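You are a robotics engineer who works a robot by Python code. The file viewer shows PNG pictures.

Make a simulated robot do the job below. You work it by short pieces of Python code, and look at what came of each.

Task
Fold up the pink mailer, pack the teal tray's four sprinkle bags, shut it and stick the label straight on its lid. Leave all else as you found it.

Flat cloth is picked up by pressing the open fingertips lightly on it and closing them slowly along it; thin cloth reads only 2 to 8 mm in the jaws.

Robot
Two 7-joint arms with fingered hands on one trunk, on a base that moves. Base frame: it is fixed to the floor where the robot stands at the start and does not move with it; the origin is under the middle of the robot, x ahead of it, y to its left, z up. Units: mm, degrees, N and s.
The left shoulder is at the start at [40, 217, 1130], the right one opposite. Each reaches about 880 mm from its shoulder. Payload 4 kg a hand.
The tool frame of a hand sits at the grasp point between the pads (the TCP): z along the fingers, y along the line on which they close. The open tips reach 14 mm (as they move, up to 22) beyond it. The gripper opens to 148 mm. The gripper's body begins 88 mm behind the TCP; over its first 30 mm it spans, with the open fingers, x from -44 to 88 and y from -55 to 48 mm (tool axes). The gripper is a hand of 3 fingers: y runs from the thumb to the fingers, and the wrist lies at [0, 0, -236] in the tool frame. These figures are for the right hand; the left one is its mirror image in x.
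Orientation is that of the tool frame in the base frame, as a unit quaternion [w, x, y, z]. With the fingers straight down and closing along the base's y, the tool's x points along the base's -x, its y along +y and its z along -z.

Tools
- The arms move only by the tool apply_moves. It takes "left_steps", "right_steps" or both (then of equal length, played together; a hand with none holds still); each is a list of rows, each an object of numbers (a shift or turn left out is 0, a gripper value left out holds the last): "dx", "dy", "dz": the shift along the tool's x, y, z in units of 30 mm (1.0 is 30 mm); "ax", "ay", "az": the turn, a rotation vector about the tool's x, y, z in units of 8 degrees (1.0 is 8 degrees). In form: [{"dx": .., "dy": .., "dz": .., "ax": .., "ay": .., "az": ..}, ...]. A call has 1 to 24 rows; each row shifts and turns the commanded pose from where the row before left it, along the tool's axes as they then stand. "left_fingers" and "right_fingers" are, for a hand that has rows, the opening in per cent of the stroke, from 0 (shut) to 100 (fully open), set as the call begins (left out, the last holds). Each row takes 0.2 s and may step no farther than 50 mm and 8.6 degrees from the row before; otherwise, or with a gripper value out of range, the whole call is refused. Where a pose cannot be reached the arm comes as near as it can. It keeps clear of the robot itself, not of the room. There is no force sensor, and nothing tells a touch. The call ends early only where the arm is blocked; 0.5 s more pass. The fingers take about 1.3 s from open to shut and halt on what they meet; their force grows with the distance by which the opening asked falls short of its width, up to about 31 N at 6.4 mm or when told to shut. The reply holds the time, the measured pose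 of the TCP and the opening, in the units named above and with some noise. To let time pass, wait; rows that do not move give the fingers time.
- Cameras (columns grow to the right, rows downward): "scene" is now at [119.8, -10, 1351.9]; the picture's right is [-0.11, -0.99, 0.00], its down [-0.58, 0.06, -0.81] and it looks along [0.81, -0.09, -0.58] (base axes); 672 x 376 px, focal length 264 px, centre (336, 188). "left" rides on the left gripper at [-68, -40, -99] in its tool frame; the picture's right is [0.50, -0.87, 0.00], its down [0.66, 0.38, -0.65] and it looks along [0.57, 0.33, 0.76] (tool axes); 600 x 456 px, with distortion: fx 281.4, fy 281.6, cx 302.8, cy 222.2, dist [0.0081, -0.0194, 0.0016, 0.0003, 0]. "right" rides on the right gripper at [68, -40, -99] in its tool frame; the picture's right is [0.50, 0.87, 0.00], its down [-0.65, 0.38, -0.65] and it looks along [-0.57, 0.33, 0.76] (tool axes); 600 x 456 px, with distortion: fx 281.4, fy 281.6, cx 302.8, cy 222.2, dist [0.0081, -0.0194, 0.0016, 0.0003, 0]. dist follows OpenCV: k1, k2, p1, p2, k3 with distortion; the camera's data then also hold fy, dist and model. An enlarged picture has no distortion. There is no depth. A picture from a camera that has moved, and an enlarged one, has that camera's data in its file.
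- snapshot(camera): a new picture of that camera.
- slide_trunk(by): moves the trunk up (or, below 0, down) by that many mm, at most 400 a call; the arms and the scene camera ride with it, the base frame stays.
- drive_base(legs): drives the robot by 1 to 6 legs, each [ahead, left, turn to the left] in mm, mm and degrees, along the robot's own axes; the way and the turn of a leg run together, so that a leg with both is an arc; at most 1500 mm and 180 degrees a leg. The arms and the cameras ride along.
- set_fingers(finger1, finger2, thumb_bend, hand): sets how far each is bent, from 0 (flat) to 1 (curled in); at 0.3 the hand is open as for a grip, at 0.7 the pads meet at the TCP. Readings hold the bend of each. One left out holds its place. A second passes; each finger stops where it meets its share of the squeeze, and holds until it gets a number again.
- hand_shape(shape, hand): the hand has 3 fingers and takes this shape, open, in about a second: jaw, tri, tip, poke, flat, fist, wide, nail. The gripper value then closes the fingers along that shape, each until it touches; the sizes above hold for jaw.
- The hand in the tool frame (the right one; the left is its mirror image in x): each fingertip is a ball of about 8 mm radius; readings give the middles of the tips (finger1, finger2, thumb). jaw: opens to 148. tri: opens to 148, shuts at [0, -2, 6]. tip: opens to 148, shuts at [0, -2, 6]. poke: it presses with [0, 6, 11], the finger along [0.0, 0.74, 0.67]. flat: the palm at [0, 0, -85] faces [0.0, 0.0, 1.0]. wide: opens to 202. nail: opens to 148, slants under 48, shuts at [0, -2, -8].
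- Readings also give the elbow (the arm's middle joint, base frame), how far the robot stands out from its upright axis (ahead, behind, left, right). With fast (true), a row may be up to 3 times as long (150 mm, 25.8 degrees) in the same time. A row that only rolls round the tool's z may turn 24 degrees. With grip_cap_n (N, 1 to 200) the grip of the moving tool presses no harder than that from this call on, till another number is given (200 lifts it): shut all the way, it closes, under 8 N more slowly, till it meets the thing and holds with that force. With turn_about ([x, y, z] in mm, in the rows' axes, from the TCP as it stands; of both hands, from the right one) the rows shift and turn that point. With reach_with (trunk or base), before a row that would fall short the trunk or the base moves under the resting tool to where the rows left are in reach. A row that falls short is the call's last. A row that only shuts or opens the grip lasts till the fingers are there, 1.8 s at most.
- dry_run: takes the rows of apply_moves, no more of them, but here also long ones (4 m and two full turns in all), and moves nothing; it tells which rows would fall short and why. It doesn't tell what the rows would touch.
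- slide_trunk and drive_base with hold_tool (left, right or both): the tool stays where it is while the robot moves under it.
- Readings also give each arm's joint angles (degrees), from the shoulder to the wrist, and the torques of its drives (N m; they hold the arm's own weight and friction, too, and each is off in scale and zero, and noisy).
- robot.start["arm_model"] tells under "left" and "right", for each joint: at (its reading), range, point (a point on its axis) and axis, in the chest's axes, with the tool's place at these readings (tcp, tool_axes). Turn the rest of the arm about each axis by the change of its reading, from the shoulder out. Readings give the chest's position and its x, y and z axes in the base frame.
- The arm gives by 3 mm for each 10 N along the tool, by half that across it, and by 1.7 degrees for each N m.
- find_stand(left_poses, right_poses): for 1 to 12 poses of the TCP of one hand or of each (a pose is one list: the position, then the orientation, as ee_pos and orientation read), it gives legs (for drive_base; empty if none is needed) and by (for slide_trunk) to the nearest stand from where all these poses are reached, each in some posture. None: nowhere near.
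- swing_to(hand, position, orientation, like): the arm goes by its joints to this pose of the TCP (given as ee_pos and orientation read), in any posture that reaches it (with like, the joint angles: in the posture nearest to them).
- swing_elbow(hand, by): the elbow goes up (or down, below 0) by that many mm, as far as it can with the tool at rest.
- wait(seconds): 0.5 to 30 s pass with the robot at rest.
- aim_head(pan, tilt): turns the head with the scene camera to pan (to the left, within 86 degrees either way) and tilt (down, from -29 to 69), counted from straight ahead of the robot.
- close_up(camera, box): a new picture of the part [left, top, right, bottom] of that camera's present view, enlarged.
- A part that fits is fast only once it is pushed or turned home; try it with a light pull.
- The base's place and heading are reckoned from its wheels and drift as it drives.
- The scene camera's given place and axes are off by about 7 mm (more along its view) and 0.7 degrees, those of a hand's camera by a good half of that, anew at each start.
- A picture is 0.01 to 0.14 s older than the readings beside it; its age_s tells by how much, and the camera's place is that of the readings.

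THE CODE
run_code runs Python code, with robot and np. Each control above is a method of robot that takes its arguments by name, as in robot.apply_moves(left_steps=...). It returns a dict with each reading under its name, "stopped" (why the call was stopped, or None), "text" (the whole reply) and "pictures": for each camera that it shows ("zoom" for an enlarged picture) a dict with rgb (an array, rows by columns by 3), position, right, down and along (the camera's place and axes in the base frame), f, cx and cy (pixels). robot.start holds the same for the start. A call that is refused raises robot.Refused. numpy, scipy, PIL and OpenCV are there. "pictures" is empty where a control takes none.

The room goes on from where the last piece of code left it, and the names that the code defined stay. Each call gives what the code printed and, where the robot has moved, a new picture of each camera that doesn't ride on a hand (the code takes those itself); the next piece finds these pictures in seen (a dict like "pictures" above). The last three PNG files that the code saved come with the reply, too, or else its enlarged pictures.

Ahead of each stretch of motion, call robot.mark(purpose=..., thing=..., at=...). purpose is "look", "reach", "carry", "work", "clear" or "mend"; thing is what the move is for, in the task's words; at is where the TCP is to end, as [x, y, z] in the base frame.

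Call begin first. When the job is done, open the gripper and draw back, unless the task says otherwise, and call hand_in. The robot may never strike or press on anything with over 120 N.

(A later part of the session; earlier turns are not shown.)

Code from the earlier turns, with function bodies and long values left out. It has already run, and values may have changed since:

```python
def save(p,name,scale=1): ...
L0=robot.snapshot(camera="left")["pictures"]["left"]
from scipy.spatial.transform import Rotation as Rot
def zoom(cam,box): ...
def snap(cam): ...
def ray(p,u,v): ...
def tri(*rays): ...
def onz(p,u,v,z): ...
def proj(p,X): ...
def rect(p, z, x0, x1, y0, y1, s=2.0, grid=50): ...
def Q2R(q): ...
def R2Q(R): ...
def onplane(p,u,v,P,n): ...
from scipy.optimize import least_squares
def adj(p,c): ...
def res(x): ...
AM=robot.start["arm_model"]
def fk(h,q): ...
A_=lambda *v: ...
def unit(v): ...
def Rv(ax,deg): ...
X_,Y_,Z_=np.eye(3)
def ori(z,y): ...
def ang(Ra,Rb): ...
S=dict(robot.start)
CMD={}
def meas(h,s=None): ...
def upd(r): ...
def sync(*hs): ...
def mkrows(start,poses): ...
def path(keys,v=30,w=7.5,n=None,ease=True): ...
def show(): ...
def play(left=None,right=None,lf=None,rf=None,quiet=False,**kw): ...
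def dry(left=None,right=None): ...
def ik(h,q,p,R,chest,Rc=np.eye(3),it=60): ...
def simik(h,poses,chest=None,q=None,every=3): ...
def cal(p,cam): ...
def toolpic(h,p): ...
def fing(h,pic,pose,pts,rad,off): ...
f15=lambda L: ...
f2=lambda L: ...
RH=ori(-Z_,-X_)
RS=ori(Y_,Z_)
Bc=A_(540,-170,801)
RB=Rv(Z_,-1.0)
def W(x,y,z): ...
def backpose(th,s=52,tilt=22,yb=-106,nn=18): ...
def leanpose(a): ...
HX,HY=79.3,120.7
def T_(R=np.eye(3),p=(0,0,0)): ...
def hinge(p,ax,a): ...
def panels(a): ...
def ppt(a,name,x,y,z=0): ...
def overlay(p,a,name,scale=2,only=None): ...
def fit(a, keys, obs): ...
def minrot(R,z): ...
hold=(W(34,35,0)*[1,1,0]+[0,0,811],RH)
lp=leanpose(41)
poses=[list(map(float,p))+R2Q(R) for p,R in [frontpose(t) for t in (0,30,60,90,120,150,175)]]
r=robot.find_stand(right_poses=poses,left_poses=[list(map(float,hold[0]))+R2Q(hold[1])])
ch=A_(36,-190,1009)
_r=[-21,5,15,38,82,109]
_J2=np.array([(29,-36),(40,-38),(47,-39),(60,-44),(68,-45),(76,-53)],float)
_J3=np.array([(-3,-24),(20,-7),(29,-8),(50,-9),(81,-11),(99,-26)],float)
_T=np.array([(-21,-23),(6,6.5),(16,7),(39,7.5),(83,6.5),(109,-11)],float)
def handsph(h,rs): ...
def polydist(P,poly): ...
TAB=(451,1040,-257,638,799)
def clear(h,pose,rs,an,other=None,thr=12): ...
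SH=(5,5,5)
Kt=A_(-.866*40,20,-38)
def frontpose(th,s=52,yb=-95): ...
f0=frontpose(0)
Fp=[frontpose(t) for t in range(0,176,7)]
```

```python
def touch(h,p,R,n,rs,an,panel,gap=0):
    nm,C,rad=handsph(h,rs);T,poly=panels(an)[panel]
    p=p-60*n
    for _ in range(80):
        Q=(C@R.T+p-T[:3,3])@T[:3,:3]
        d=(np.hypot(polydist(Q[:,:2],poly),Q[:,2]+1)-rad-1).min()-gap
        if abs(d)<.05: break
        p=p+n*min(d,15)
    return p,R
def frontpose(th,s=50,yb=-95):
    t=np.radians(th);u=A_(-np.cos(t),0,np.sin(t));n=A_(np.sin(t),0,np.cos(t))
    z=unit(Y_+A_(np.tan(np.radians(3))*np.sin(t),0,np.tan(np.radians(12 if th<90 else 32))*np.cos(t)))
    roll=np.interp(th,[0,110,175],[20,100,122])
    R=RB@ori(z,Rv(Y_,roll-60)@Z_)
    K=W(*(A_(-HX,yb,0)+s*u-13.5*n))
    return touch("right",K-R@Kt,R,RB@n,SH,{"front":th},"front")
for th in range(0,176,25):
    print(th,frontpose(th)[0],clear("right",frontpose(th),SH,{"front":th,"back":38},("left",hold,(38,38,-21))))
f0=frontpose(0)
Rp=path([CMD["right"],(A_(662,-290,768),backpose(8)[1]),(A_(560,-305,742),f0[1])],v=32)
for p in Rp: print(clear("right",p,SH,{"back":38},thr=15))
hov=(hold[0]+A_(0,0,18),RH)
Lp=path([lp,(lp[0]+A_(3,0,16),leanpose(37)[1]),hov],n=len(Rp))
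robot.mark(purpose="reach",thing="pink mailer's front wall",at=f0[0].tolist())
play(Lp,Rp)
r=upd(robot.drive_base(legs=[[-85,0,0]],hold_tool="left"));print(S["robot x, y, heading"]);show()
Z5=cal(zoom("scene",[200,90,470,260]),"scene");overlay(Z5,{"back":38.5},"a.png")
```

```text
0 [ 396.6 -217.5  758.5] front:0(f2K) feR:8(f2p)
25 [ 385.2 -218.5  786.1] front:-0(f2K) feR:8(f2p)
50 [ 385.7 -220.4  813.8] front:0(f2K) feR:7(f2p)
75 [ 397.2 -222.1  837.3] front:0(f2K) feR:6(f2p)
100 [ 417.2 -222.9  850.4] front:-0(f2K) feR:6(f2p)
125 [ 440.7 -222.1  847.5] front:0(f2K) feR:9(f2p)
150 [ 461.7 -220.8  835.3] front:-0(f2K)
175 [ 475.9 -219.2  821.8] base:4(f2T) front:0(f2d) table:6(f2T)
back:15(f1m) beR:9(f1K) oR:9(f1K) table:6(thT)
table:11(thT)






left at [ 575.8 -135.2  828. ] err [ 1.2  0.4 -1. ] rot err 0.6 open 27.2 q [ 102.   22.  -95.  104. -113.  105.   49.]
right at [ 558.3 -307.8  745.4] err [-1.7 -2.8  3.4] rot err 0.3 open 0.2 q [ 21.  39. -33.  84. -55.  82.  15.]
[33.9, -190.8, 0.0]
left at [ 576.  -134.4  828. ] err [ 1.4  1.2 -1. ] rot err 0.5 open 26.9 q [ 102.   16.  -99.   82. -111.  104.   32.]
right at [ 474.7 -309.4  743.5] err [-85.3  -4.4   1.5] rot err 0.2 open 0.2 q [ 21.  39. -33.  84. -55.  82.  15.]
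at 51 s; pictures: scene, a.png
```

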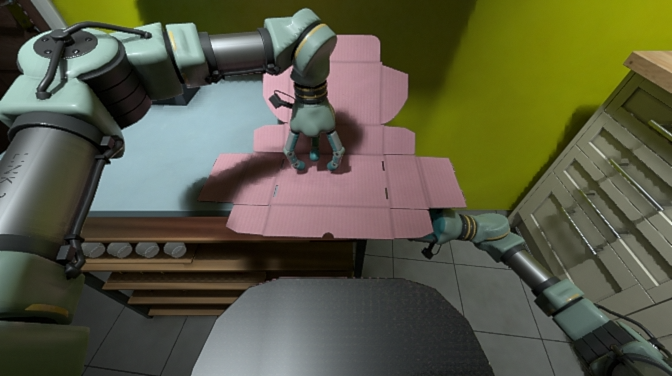

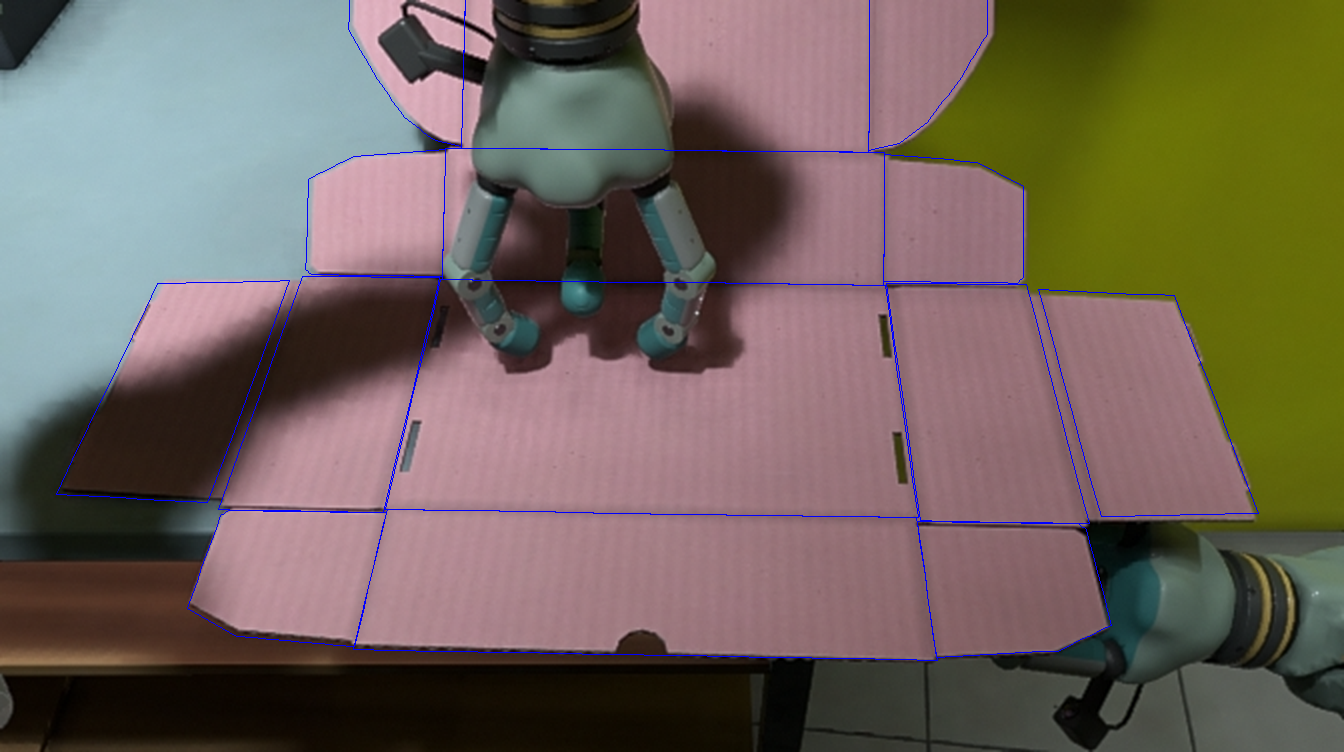

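```python
sync("right")
Rp=path([CMD["right"],(A_(408,-268,744),f0[1]),(f0[0]+A_(0,-4,-7),f0[1])],v=32)
for p in Rp: print(clear("right",p,SH,{"back":38},thr=15))
Lp=path([CMD["left"],hold],n=3)
Fp=[frontpose(t) for t in np.arange(0,136,7.5)]
r=dry(Lp,Rp+Fp+[frontpose(t) for t in (150,165,175)])
if "every row" in r["text"]:
    play(Lp,Rp);print(S["left_joint torques"],S["right_joint torques"])
    robot.mark(purpose="work",thing="pink mailer's front wall",at=Fp[-1][0].tolist())
    play(right=Fp);print(S["left_joint torques"],S["right_joint torques"])
    Z5=cal(zoom("scene",[200,90,470,260]),"scene");overlay(Z5,{"back":38.5,"front":135},"a.png")
```

```text
feR:15(f2K)
feR:14(f2K)
front:10(f2K) feR:11(f2K)
front:7(f2K) feR:14(f2p)
every row is in reach
left fingertips at the last pose, as now bent (base frame): [[557.0, -103.0, 805.0], [557.0, -167.0, 803.0], [554.0, -134.0, 833.0]]
right fingertips at the last pose, as now bent (base frame): [[477.0, -211.0, 824.0], [480.0, -215.0, 817.0], [471.0, -215.0, 818.0]]
left at [ 575.4 -136.6  816.9] err [ 0.8 -1.   5.9] rot err 0.6 open 26.8 q [ 100.   17.  -99.   82. -112.  103.   32.]
right at [ 396.9 -220.   750.2] err [ 0.3  1.5 -1.3] rot err 0.2 open 0.2 q [ 12.  36. -36. 105. -56.  60.  26.]
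[13.98, 0.37, 0.66, -0.75, -0.72, -0.33, -0.01] [10.33, 3.95, 4.86, 3.67, 0.82, 0.11, -0.14]
left at [ 576.7 -135.9  818.2] err [ 2.1 -0.3  7.2] rot err 0.6 open 25.4 q [ 100.   17.  -98.   82. -112.  103.   33.]
right at [ 446.9 -221.1  844.8] err [-2.7  0.6  1.5] rot err 0.4 open 0.2 q [  89.   54. -102.  124.  -57.   23.  173.]
[13.76, 0.3, 0.9, 0.64, 0.24, 0.53, -0.03] [14.82, 0.95, 6.35, -1.97, 0.08, -0.88, 0.02]
at 57 s; pictures: scene, a.png
```

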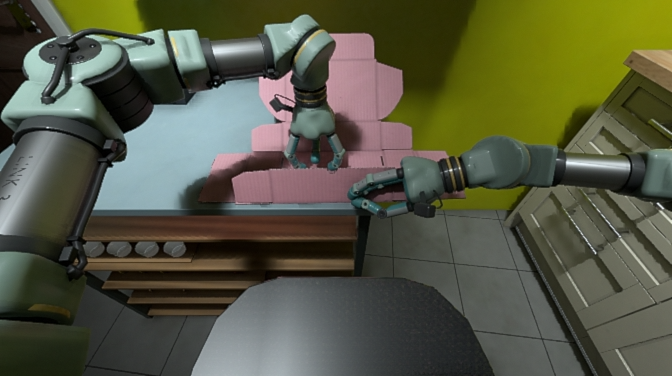

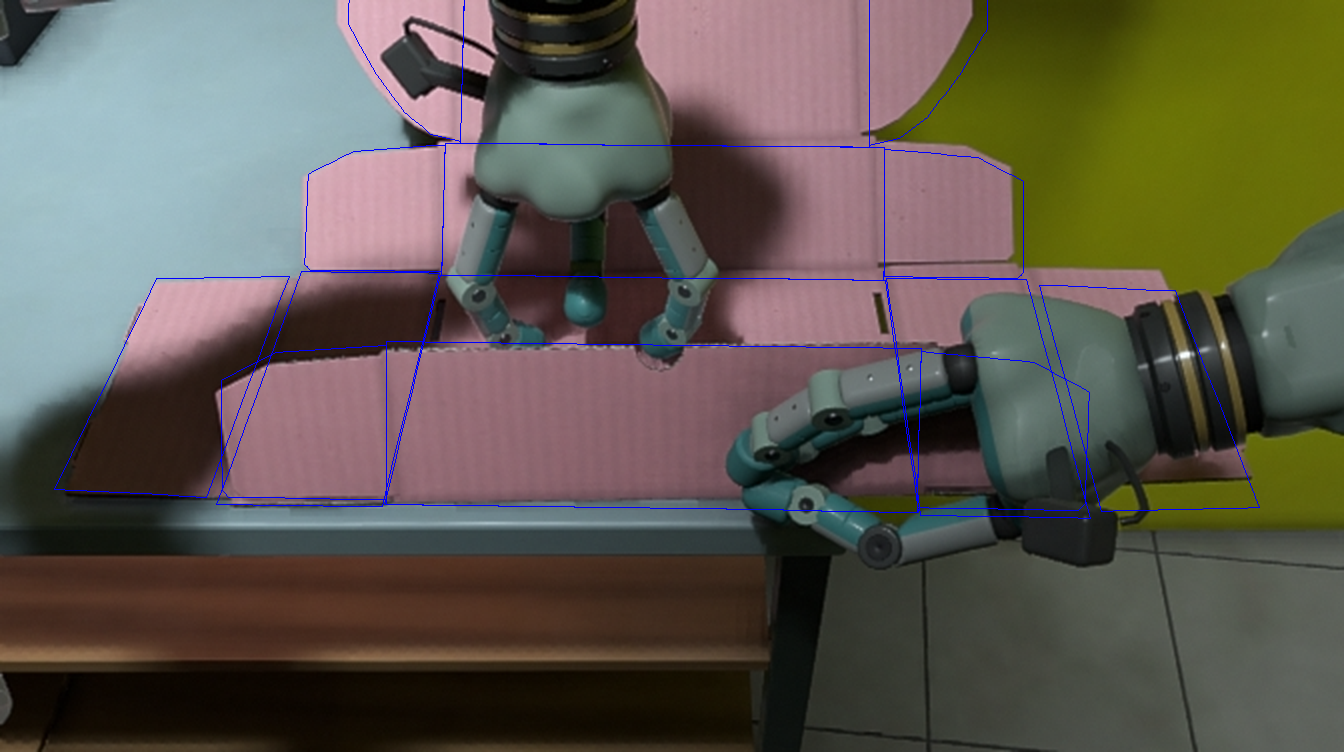

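```python
YAW=-1.0
def setbox(x,y,yaw):
    global Bc,RB,YAW
    Bc=A_(x,y,801);RB=Rv(Z_,yaw);YAW=yaw
def fit(a,keys,obs,box=False):
    x0=[a.get(k,0.) for k in keys]+([Bc[0],Bc[1],YAW] if box else [])
    def f(x):
        b=dict(a);b.update(zip(keys,x))
        if box: setbox(*x[-3:])
        return np.concatenate([(proj(p,ppt(b,n,px,py))[0]+.5)*sc-(u,v) for p,sc,n,px,py,u,v in obs])
    o=least_squares(f,x0);f(o.x);a.update(zip(keys,map(float,o.x)));print({k:round(a[k],1) for k in keys},Bc,round(YAW,1),o.fun)
_ov=overlay
def overlay(p,a,name,scale=2,only=None):
    p=dict(p);p.pop("dist",None);_ov(p,a,name,scale,only)
AN={"back":38.5,"front":125}
fit(AN,["front"],[(Z5,2,"base",HX,-120.5,879,267),(Z5,2,"base",-HX,120.5,387,499),(Z5,2,"lid",HX+73,-111.5,863,135),(Z5,2,"front",-HX-73.5,120,385,350),(Z5,2,"front",-HX-73.5,-120,930,345),(Z5,2,"front",-HX-73.5,0,657,349),(Z5,2,"iL",-73.5,274.5,66,491),(Z5,2,"iR",73.5,-274.5,1162,271)],box=True)
Z6=cal(zoom("scene",[215,130,465,230]),"scene");overlay(Z6,AN,"a.png");overlay(snap("left"),AN,"b.png");overlay(snap("right"),AN,"c.png")
```

```text
{'front': 113.3} [ 546.7 -171.1  801. ] 0.8 [ 1.3  0.8  7.1 -0.1 -1.6  1.5 -8.5 -2.6  5.8 -2.4 -0.8 -4.  -5.8  1.   3.1  1.3]
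at 57 s; pictures: a.png, b.png, c.png
```

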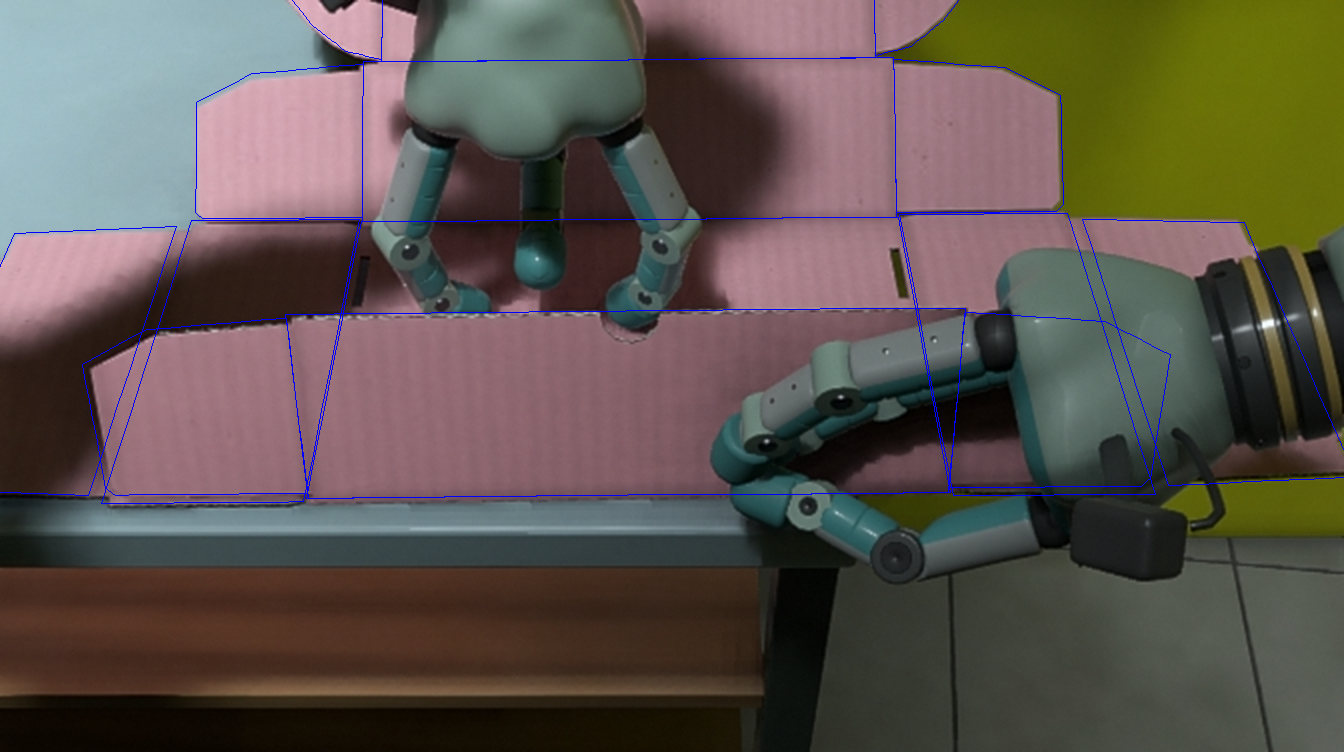

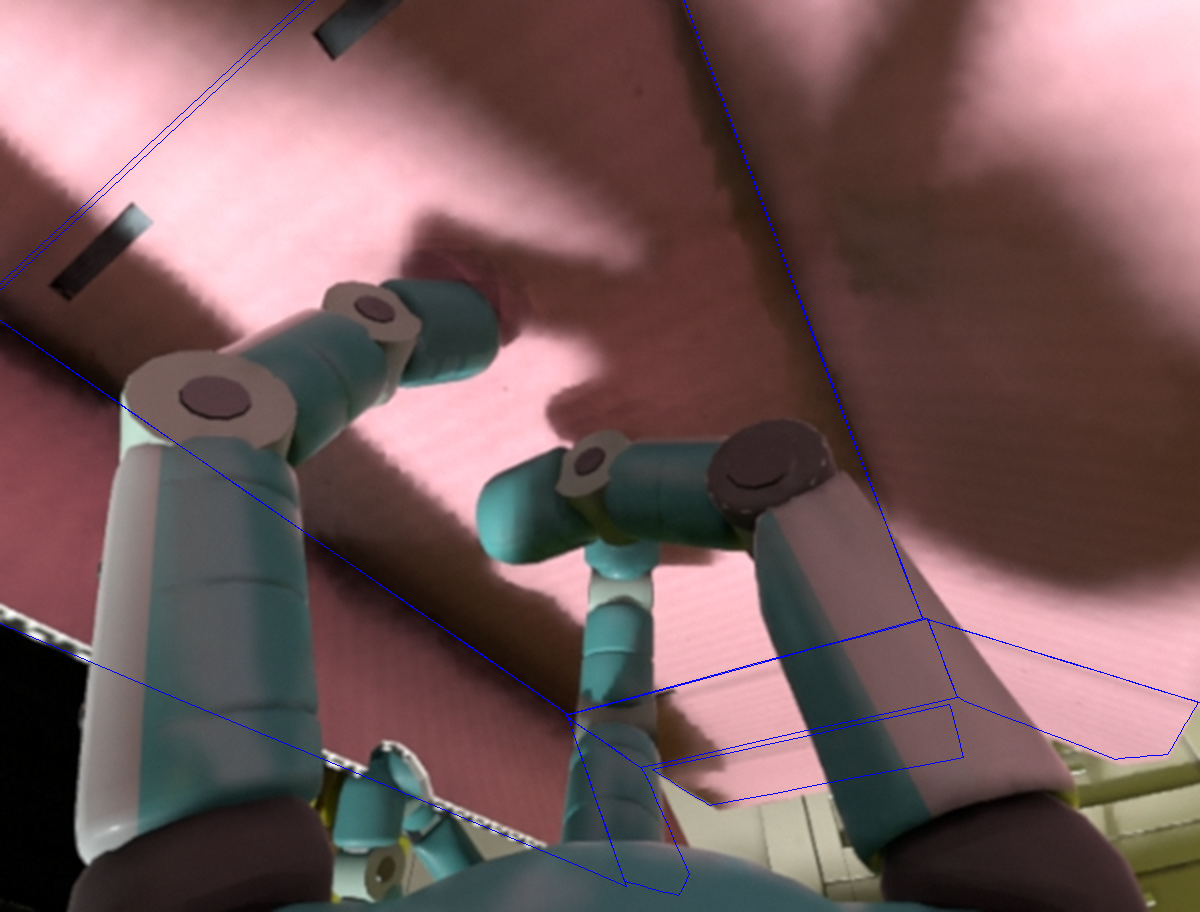

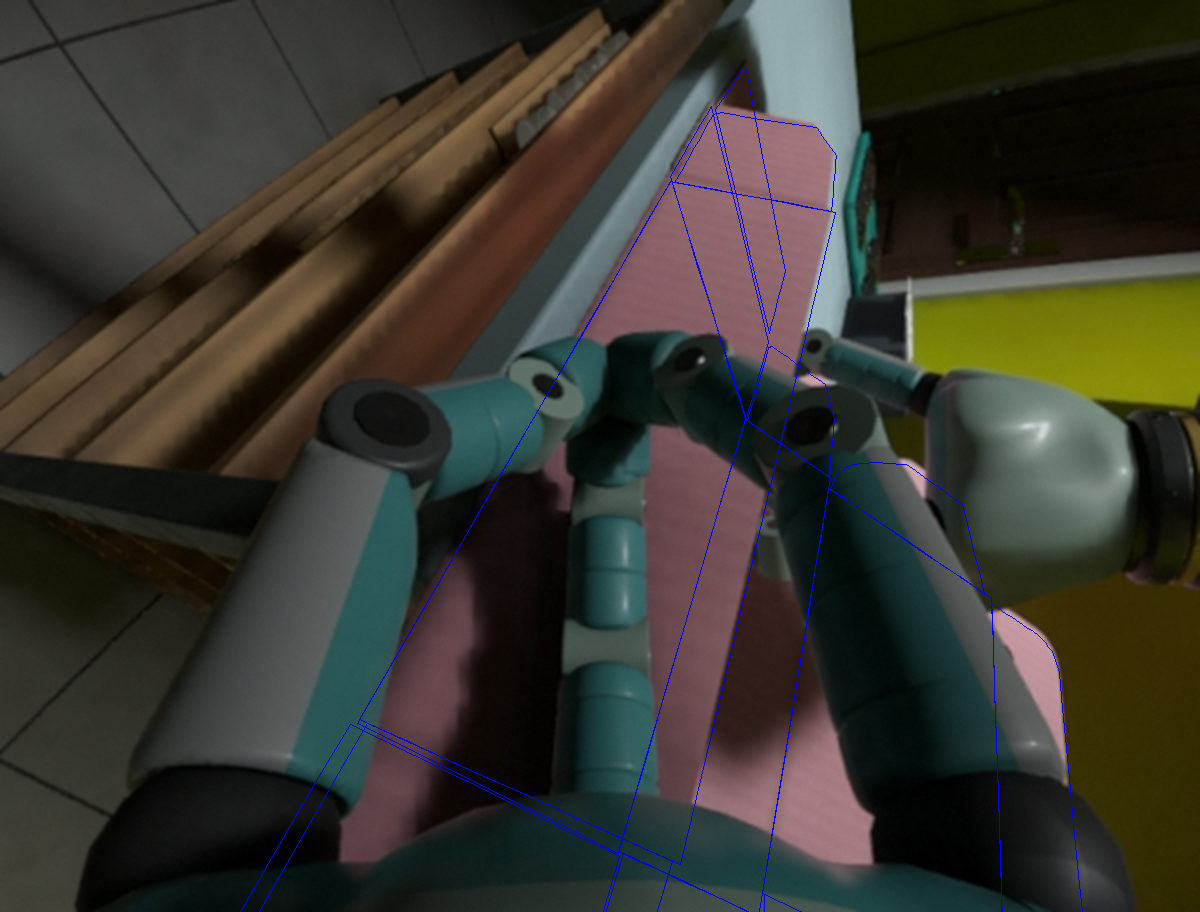

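```python
def axes(h,q):
    m=AM[h];T=np.eye(4);P=[];Ax=[]
    for i in range(7):
        ax=unit(m["axis"][i]);p=np.array(m["point"][i])
        P.append(T[:3,:3]@p+T[:3,3]);Ax.append(T[:3,:3]@ax)
        R=Rot.from_rotvec(ax*np.radians(q[i]-m["at"][i])).as_matrix()
        T=T@T_(R,p-R@p)
    return np.array(P),np.array(Ax),T[:3,:3]@np.array(m["tcp"])+T[:3,3],T[:3,:3]@np.array(m["tool_axes"]).T
def greg(h,q):
    P,Ax,tcp,R=axes(h,q);sg=1 if h=="right" else -1
    def col(X,n): return np.array([Ax[i]@np.cross((X-P[i])/1000,Z_*9.81) if i<n else 0 for i in range(7)])
    return np.stack([col(tcp+R@A_(0,0,-120),7),col(tcp+R@A_(68*sg,-40,-99),7),col(P[5],5),col(P[3],3)],1)
D=[([87.6,38.3,-78.4,118.7,-130.2,124.0,127.1],[17.39,-0.64,7.09,-1.41,0.22,-0.24,-0.08]),([87.6,38.4,-78.4,118.6,-130.1,124.0,127.0],[16.78,-0.76,7.13,-1.26,0.11,-0.3,-0.08]),
([45,24,-43,37,-61,115,-28],[17.77,3.64,4.23,2.1,1.0,0.32,-0.08]),([12,36,-36,105,-56,60,26],[10.33,3.95,4.86,3.67,0.82,0.11,-0.14])]
G=np.concatenate([greg("right",q) for q,t in D]);tt=np.concatenate([t for q,t in D])
wv=np.tile([1,1,1,1,4,4,4],len(D))
MS=np.linalg.lstsq(G*wv[:,None],tt*wv,rcond=None)[0];np.set_printoptions(precision=2);print(MS);print((G@MS-tt).reshape(-1,7))
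def force(h,q,t,pt=(0,0,6)):
    P,Ax,tcp,R=axes(h,q);X=tcp+R@A_(*pt);J=np.array([np.cross(Ax[i],(X-P[i])/1000) for i in range(7)])
    e=np.array(t)-greg(h,q)@MS;w=np.array([1,1,1,1,3,3,3.])
    F=np.linalg.lstsq(J*w[:,None],e*w,rcond=None)[0];return F,e,e-J@F
print("back 70",force("right",[57,26,-48,50,-72,118,-22],[19.12,1.32,4.8,3.48,1.08,0.53,-0.17]))
print("now",force("right",S["right_joint angles"],S["right_joint torques"],Kt))
print("left now",force("left",S["left_joint angles"],S["left_joint torques"],(0,19,6)))
print("left free",force("left",[86,48,-73,98,-139,132,0],[17.65,1.16,5.53,0.18,-0.05,-0.18,0.03],(0,19,6)))
print("left drag",force("left",[84,21,-74,112,-139,133,41],[14.62,-1.01,3.16,0.36,0.11,-0.52,0.11],(0,19,6)))
np.set_printoptions(precision=1)
print(clear("right",meas("right"),SH,AN))
```

```text
[ 1.04 -0.15  1.28  2.81]
[[-0.79  0.79 -0.13  1.18 -0.31  0.14  0.08]
 [-0.18  0.91 -0.16  1.03 -0.2   0.2   0.08]
 [ 0.34  0.32 -0.53  1.75 -0.16  0.32  0.08]
 [-1.01  1.44 -0.34  1.61 -0.12  0.2   0.11]]
back 70 (array([-0.69,  2.04,  0.04]), array([-0.84, -1.41, -0.12, -0.12,  0.12, -0.02, -0.19]), array([-0.74, -0.31,  0.2 , -0.59,  0.17,  0.01, -0.19]))
now (array([ 4.67, -0.99, -2.32]), array([ 0.44,  0.83, -0.88, -2.78, -0.06, -0.38,  0.12]), array([ 0.65, -0.24, -0.44, -0.46,  0.25,  0.06,  0.09]))
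left now (array([ -2.9 ,   2.88, -14.23]), array([-6.57,  0.02, -6.28,  1.81,  0.15,  0.54, -0.03]), array([ 0.86, -0.34, -1.28,  0.54,  0.05, -0.1 ,  0.03]))
left free (array([ 0.4 ,  1.19, -0.95]), array([ 0.51,  0.61, -1.67, -0.01, -0.15, -0.23,  0.03]), array([ 0.86,  0.1 , -1.33,  0.23,  0.11, -0.12,  0.05]))
left drag (array([ -0.62,  -2.58, -10.69]), array([-3.07, -0.94, -3.86,  0.23,  0.06, -0.5 ,  0.11]), array([ 0.91, -0.04, -1.18,  0.09,  0.12, -0.14,  0.06]))
front:-7(f2K) feR:3(f2p)
at 57 s; pictures: none, as the robot has not moved
```

```python
Rnow=CMD["right"][1]
def frontpose2(th,s=57,yb=-88):
    t=np.radians(th);u=A_(-np.cos(t),0,np.sin(t));n=A_(np.sin(t),0,np.cos(t))
    k=(th-120)/55
    R=Rv(X_,-10*k)@Rv(Rnow[:,2],-8*k)@Rnow
    K=W(*(A_(-HX,yb,0)+s*u-13.5*n))
    return touch("right",K-R@Kt,R,RB@n,SH,{"front":th},"front")
for th in range(120,176,11):
    print(th,frontpose2(th)[0],clear("right",frontpose2(th),SH,{"front":th,"back":38},("left",hold,(38,38,-21))))
Fp=[frontpose2(t) for t in (128,136,144,151)]
r=dry(None,Fp+[frontpose2(t) for t in (160,168,175)])
def fr(h,pt=(0,0,6)): return force(h,S[h+"_joint angles"],S[h+"_joint torques"],pt)[0]
if "every row" in r["text"]:
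    hold=(hold[0]-A_(0,0,2.5),RH)
    robot.mark(purpose="work",thing="pink mailer's front wall",at=Fp[-1][0].tolist())
    play([hold],[CMD["right"]]+Fp);print(fr("left",(0,19,6)),fr("right",Kt))
    AN["front"]=151
    Z6=cal(zoom("scene",[215,130,465,230]),"scene");overlay(Z6,AN,"a.png");overlay(snap("right"),AN,"c.png")
```

```text
120 [ 450.2 -217.5  854.5] front:0(f2K)
131 [ 460.2 -217.9  847.9] front:0(f2K)
142 [ 469.2 -218.5  839.3] front:0(f2K)
153 [ 477.  -219.2  829.2] base:10(thd) front:-0(f2K)
164 [ 481.3 -220.   823.7] base:5(thd) front:0(f2T) table:7(thd)
175 [ 485.9 -221.   821.8] base:3(thd) front:0(thd) table:5(thd)
every row is in reach
right fingertips at the last pose, as now bent (base frame): [[485.0, -213.0, 824.0], [491.0, -216.0, 818.0], [483.0, -218.0, 816.0]]
left at [ 576.9 -135.9  818. ] err [ 2.3 -0.3  9.5] rot err 0.7 open 27.0 q [ 100.   16.  -99.   82. -111.  102.   33.]
right at [ 472.9 -218.9  835.9] err [-2.8  0.1  4.8] rot err 0.3 open 0.2 q [  96.   49. -110.  118.  -54.   25.  167.]
[ -3.6   2.2 -20. ] [11.8  2.2 -7.3]
at 59 s; pictures: scene, a.png, c.png
```

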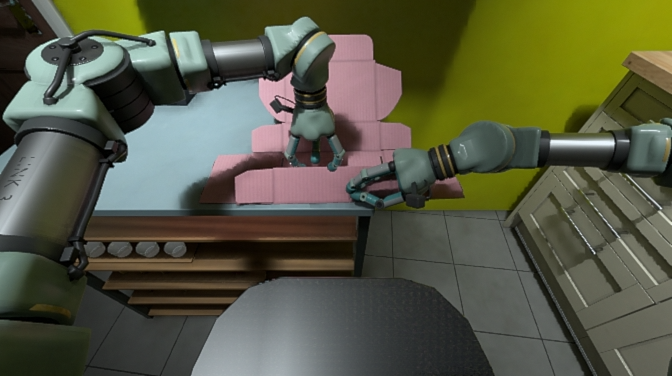

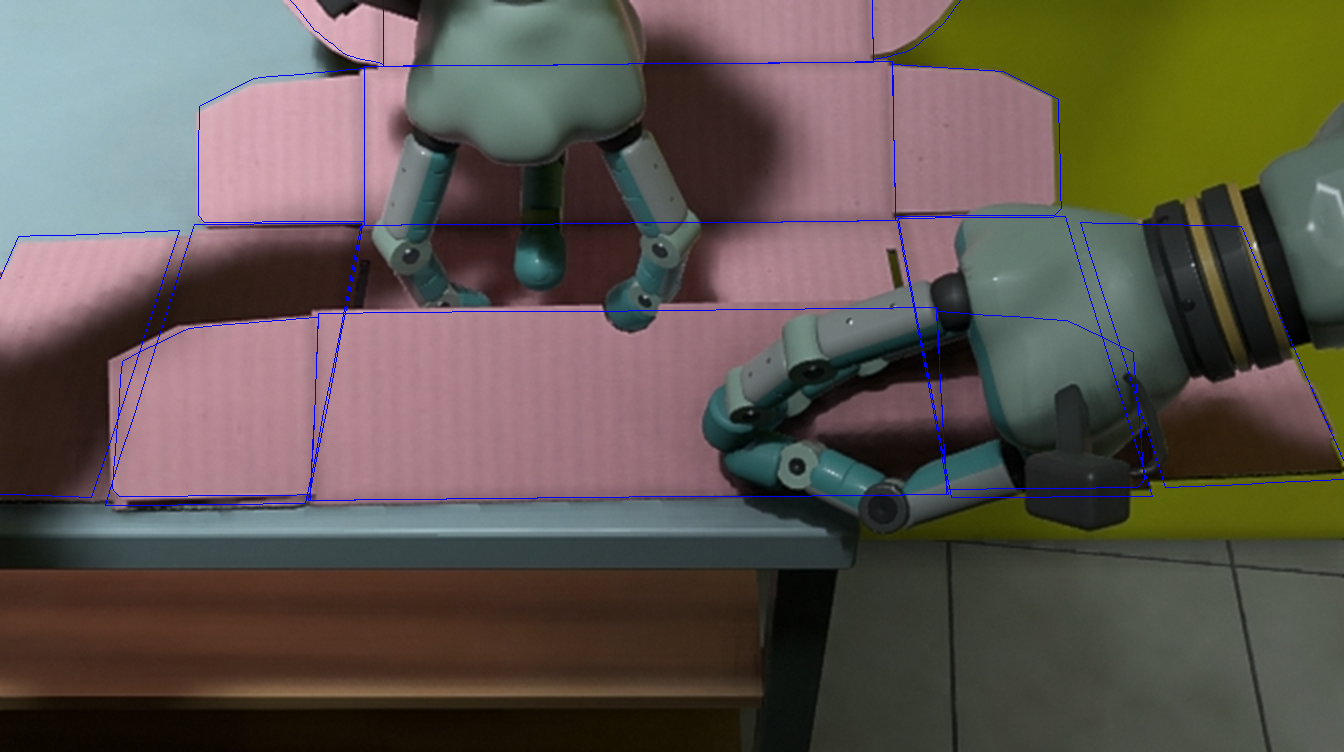

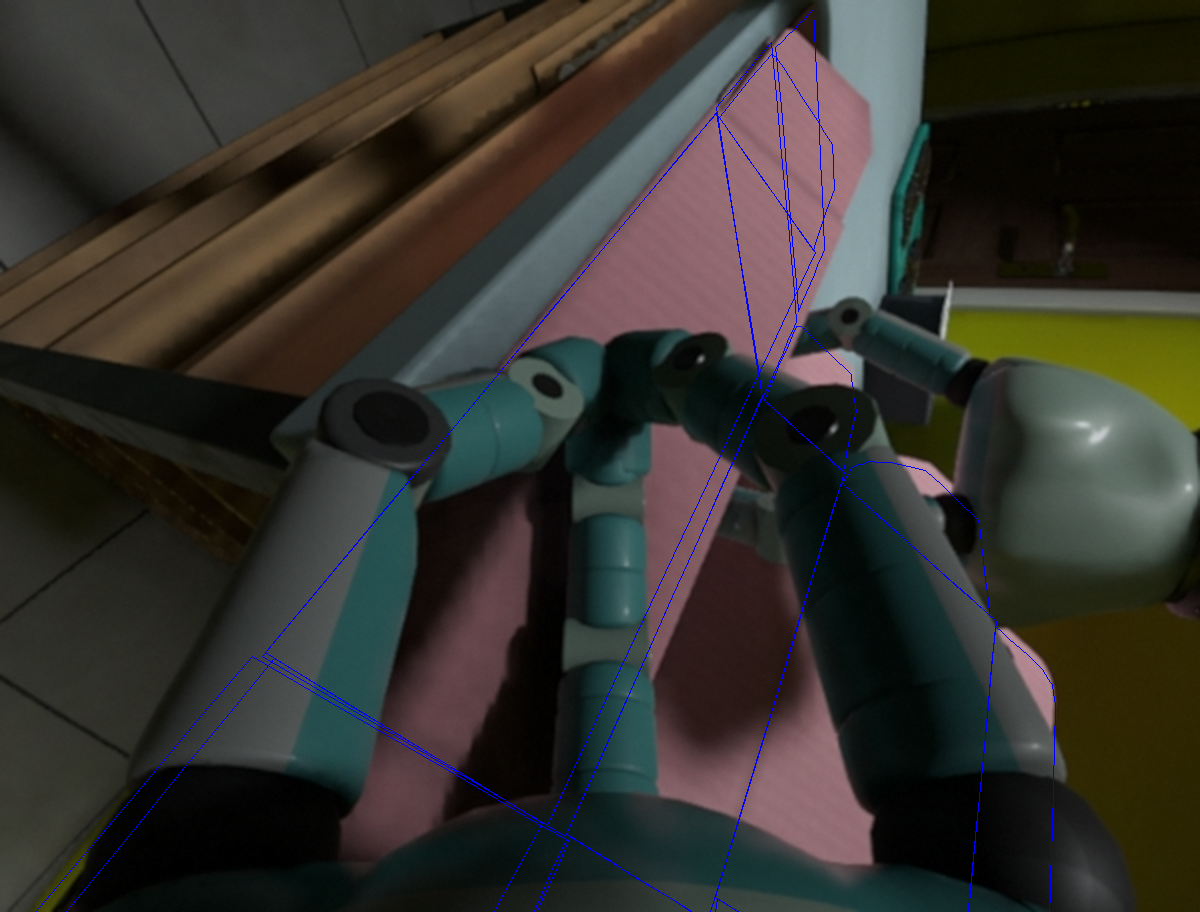

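```python
Rs=snap("right");Ls=snap("left")
fit(AN,["front"],[(Z6,2,"base",HX,-120.5,895,214),(Z6,2,"base",-HX,120.5,310,503),(Z6,2,"lid",HX+73,-111.5,866,58),(Z6,2,"front",-HX-73.5,120,312,310),(Z6,2,"feL",-HX-55,195,108,361),(Rs,2,"front",-HX-73.5,120,843,222),(Rs,2,"feL",-HX-55,195,867,103),(Rs,2,"feL",-HX-4,195,786,30)],box=True)
overlay(Rs,AN,"c.png");overlay(Ls,AN,"b.png")
print(clear("right",meas("right"),SH,AN))
```

```text
{'front': 135.5} [ 546.  -171.1  801. ] 2.4 [ -4.2   2.9   3.9   5.9  -1.5   1.   -4.8   2.5  -1.2   7.1   8.7  -3.8 -10.8   8.2 -12.3  12.2]
front:-9(f2K) feR:9(f2p)
at 59 s; pictures: c.png, b.png
```

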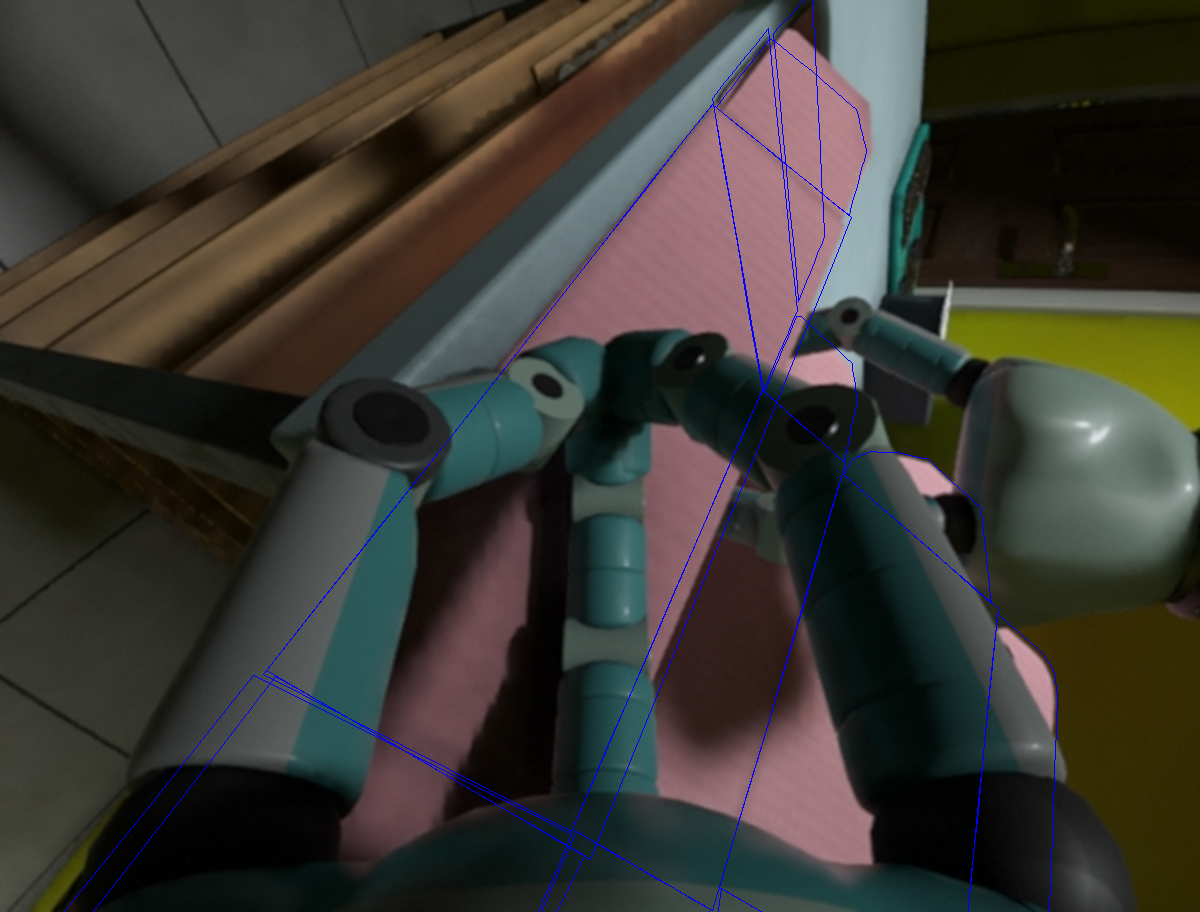

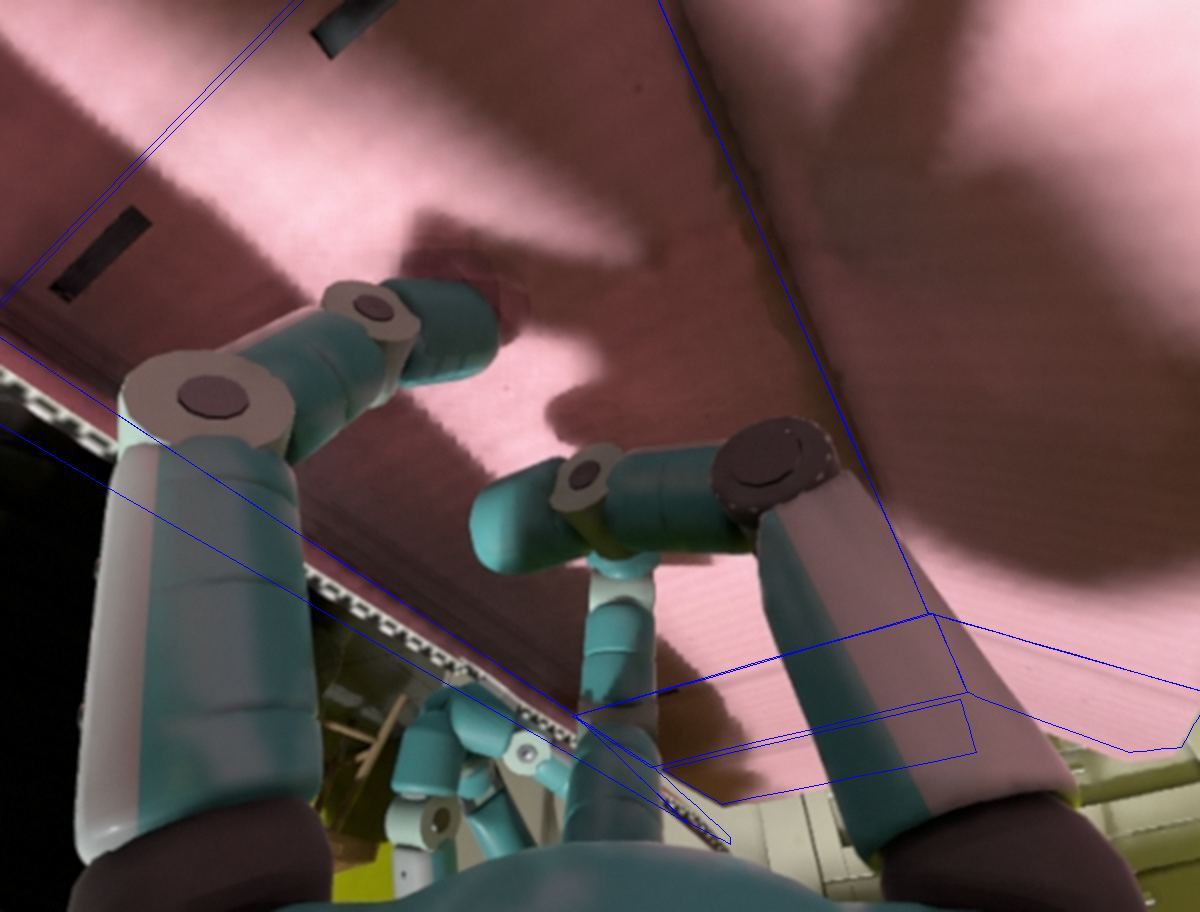

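```python
setbox(548,-171,2.0)
Rnow=CMD["right"][1]
def frontpose3(th,s,k):
    t=np.radians(th);u=A_(-np.cos(t),0,np.sin(t));n=A_(np.sin(t),0,np.cos(t))
    R=Rv(X_,-12*k)@Rv(Rnow[:,2],-8*k)@Rnow
    K=W(*(A_(-HX,-45,0)+s*u-13.5*n))
    return touch("right",K-R@A_(0,0,6),R,RB@n,SH,{"front":th},"front")
Fp=[frontpose3(150,36,.3),frontpose3(155,46,.6),frontpose3(161,53,.85),frontpose3(167,55,1)]
for p,th in zip(Fp,(150,155,161,167)): print(p[0],clear("right",p,SH,{"front":th,"back":38},("left",hold,(38,38,-21))))
r=dry(None,Fp)
if "every row" in r["text"]:
    robot.mark(purpose="work",thing="pink mailer's front wall",at=Fp[-1][0].tolist())
    play(right=Fp[:3]);print(fr("left",(0,19,6)),fr("right"))
    AN["front"]=161
    Z6=cal(zoom("scene",[215,130,465,230]),"scene");overlay(Z6,AN,"a.png");Rs=snap("right");overlay(Rs,AN,"c.png");Ls=snap("left");overlay(Ls,AN,"b.png")
```

```text
[ 492.4 -223.   837.4] front:-0(f2d) hand:36(f2d/f2K)
[ 505.1 -222.3  838.1] front:0(f2T) hand:27(f2d/f2K)
[ 515.3 -221.8  836.1] front:0(f2T) hand:22(f1d/f2K)
[ 520.2 -221.5  831.9] front:0(thT) hand:19(f1d/f2K)
every row is in reach
right fingertips at the last pose, as now bent (base frame): [[518.0, -213.0, 834.0], [526.0, -217.0, 828.0], [517.0, -220.0, 826.0]]
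left at [ 579.2 -134.3  816.6] err [4.6 1.3 8.1] rot err 0.7 open 27.0 q [ 100.   16.  -99.   82. -112.  102.   33.]
right at [ 510.9 -223.8  839.1] err [-4.4 -2.   3. ] rot err 0.4 open 0.2 q [ 106.   42. -117.  110.  -54.   32.  161.]
[ -6.6  -0.2 -18.9] [10.9  3.9 -6.1]
at 60 s; pictures: scene, a.png, c.png, b.png
```

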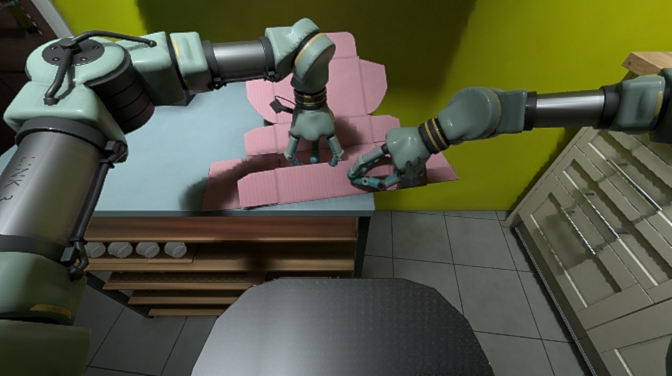

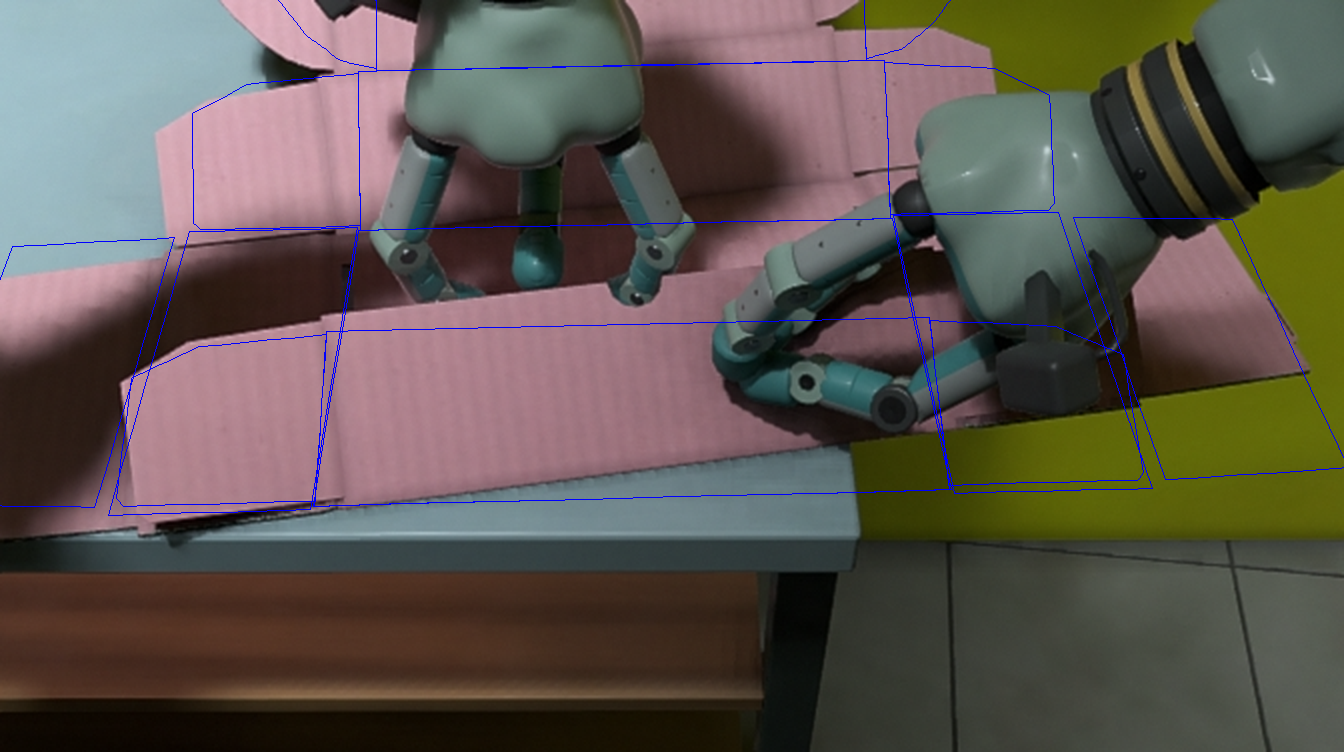

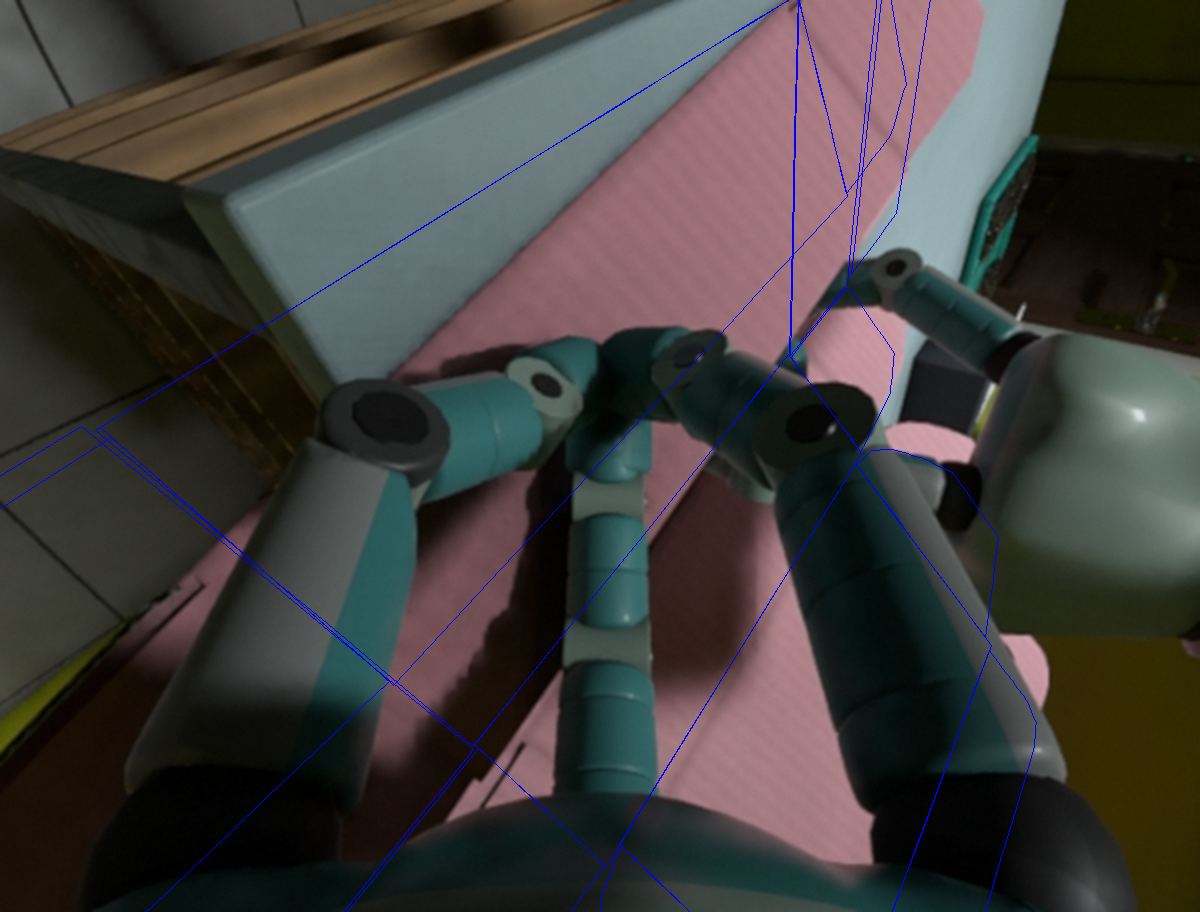

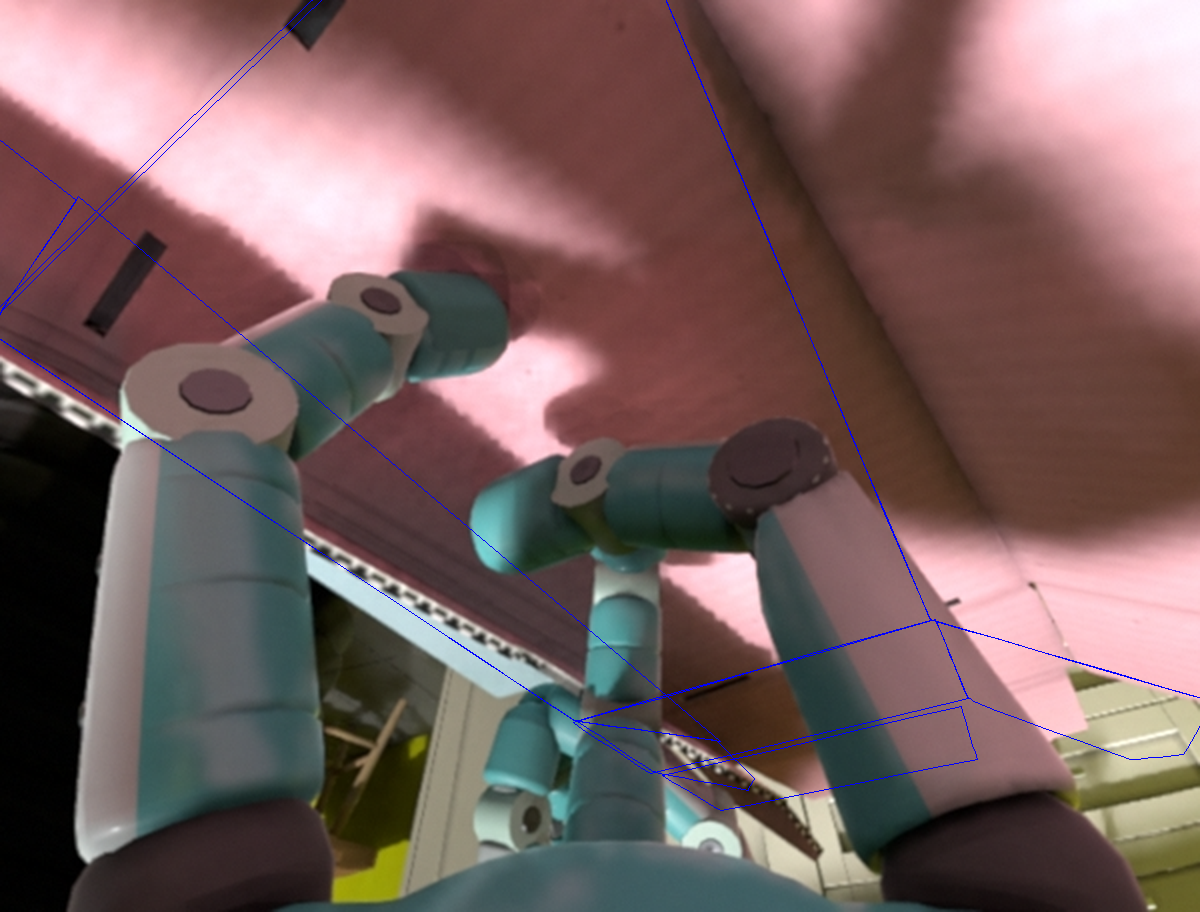

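```python
AN["front"]=140
fit(AN,["front"],[(Z6,2,"base",HX,-120.5,853,176),(Z6,2,"base",HX,120.5,335,232),(Z6,2,"base",-HX,120.5,341,503),(Z6,2,"lid",HX+73,-111.5,817,26),(Z6,2,"lid",HX+73,111.5,333,71),(Z6,2,"iR",-73.5,-274.5,1308,371),(Z6,2,"front",-HX-73.5,120,322,315),(Z6,2,"feL",-HX-55,195,120,383),(Rs,2,"feL",-HX-55,195,983,10),(Rs,2,"front",-HX-73.5,120,905,178)],box=True)
robot.mark(purpose="work",thing="pink mailer's front wall",at=CMD["right"][0].tolist())
upd(robot.wait(seconds=6))
Rnow=CMD["right"][1]
def frontback(th,s,k,yb):
    t=np.radians(th);u=A_(-np.cos(t),0,np.sin(t));n=A_(np.sin(t),0,np.cos(t))
    R=Rv(X_,14*k)@Rv(Rnow[:,2],-25*k)@Rnow
    K=W(*(A_(-HX,yb,0)+s*u-13.5*n))
    return touch("right",K-R@A_(0,0,6),R,RB@n,SH,{"front":th},"front")
Fp=[frontback(135,42,.1,-50),frontback(120,44,.3,-55),frontback(104,44,.5,-60),frontback(88,44,.7,-65),frontback(72,44,.85,-68),frontback(56,44,1,-70)]
for p,th in zip(Fp,(135,120,104,88,72,56)): print(p[0],clear("right",p,SH,{"front":th,"back":38},("left",hold,(38,38,-21))))
r=dry(None,Fp)
```

```text
{'front': 136.3} [ 563.5 -169.2  801. ] 10.0 [  0.3  -0.7  -1.1   2.    1.6   3.6  -4.2  -0.8   1.2   2.5   7.9  -5.6  -4.1  -2.6  -0.7   3.5 -24.7  18.8  16.  -16.4]
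[ 510.3 -234.   847.4] front:-0(f2d) hand:30(f2T/f2K)
[ 495.1 -242.   855.1] front:0(f2K) feR:12(f2K)
[ 471.2 -251.4  855.7] front:0(f2K) feR:8(f2K)
[ 450.8 -260.3  846.4] front:-0(f2K) feR:4(f2p)
[ 436. -266.  830.] front:-0(f2K) feR:2(f2p)
[ 428.8 -269.4  809.8] front:0(f2K) feR:1(f2p) table:10(f2T)
every row is in reach
right fingertips at the last pose, as now bent (base frame): [[424.0, -262.0, 810.0], [433.0, -263.0, 809.0], [428.0, -267.0, 803.0]]
at 66 s; pictures: scene
```

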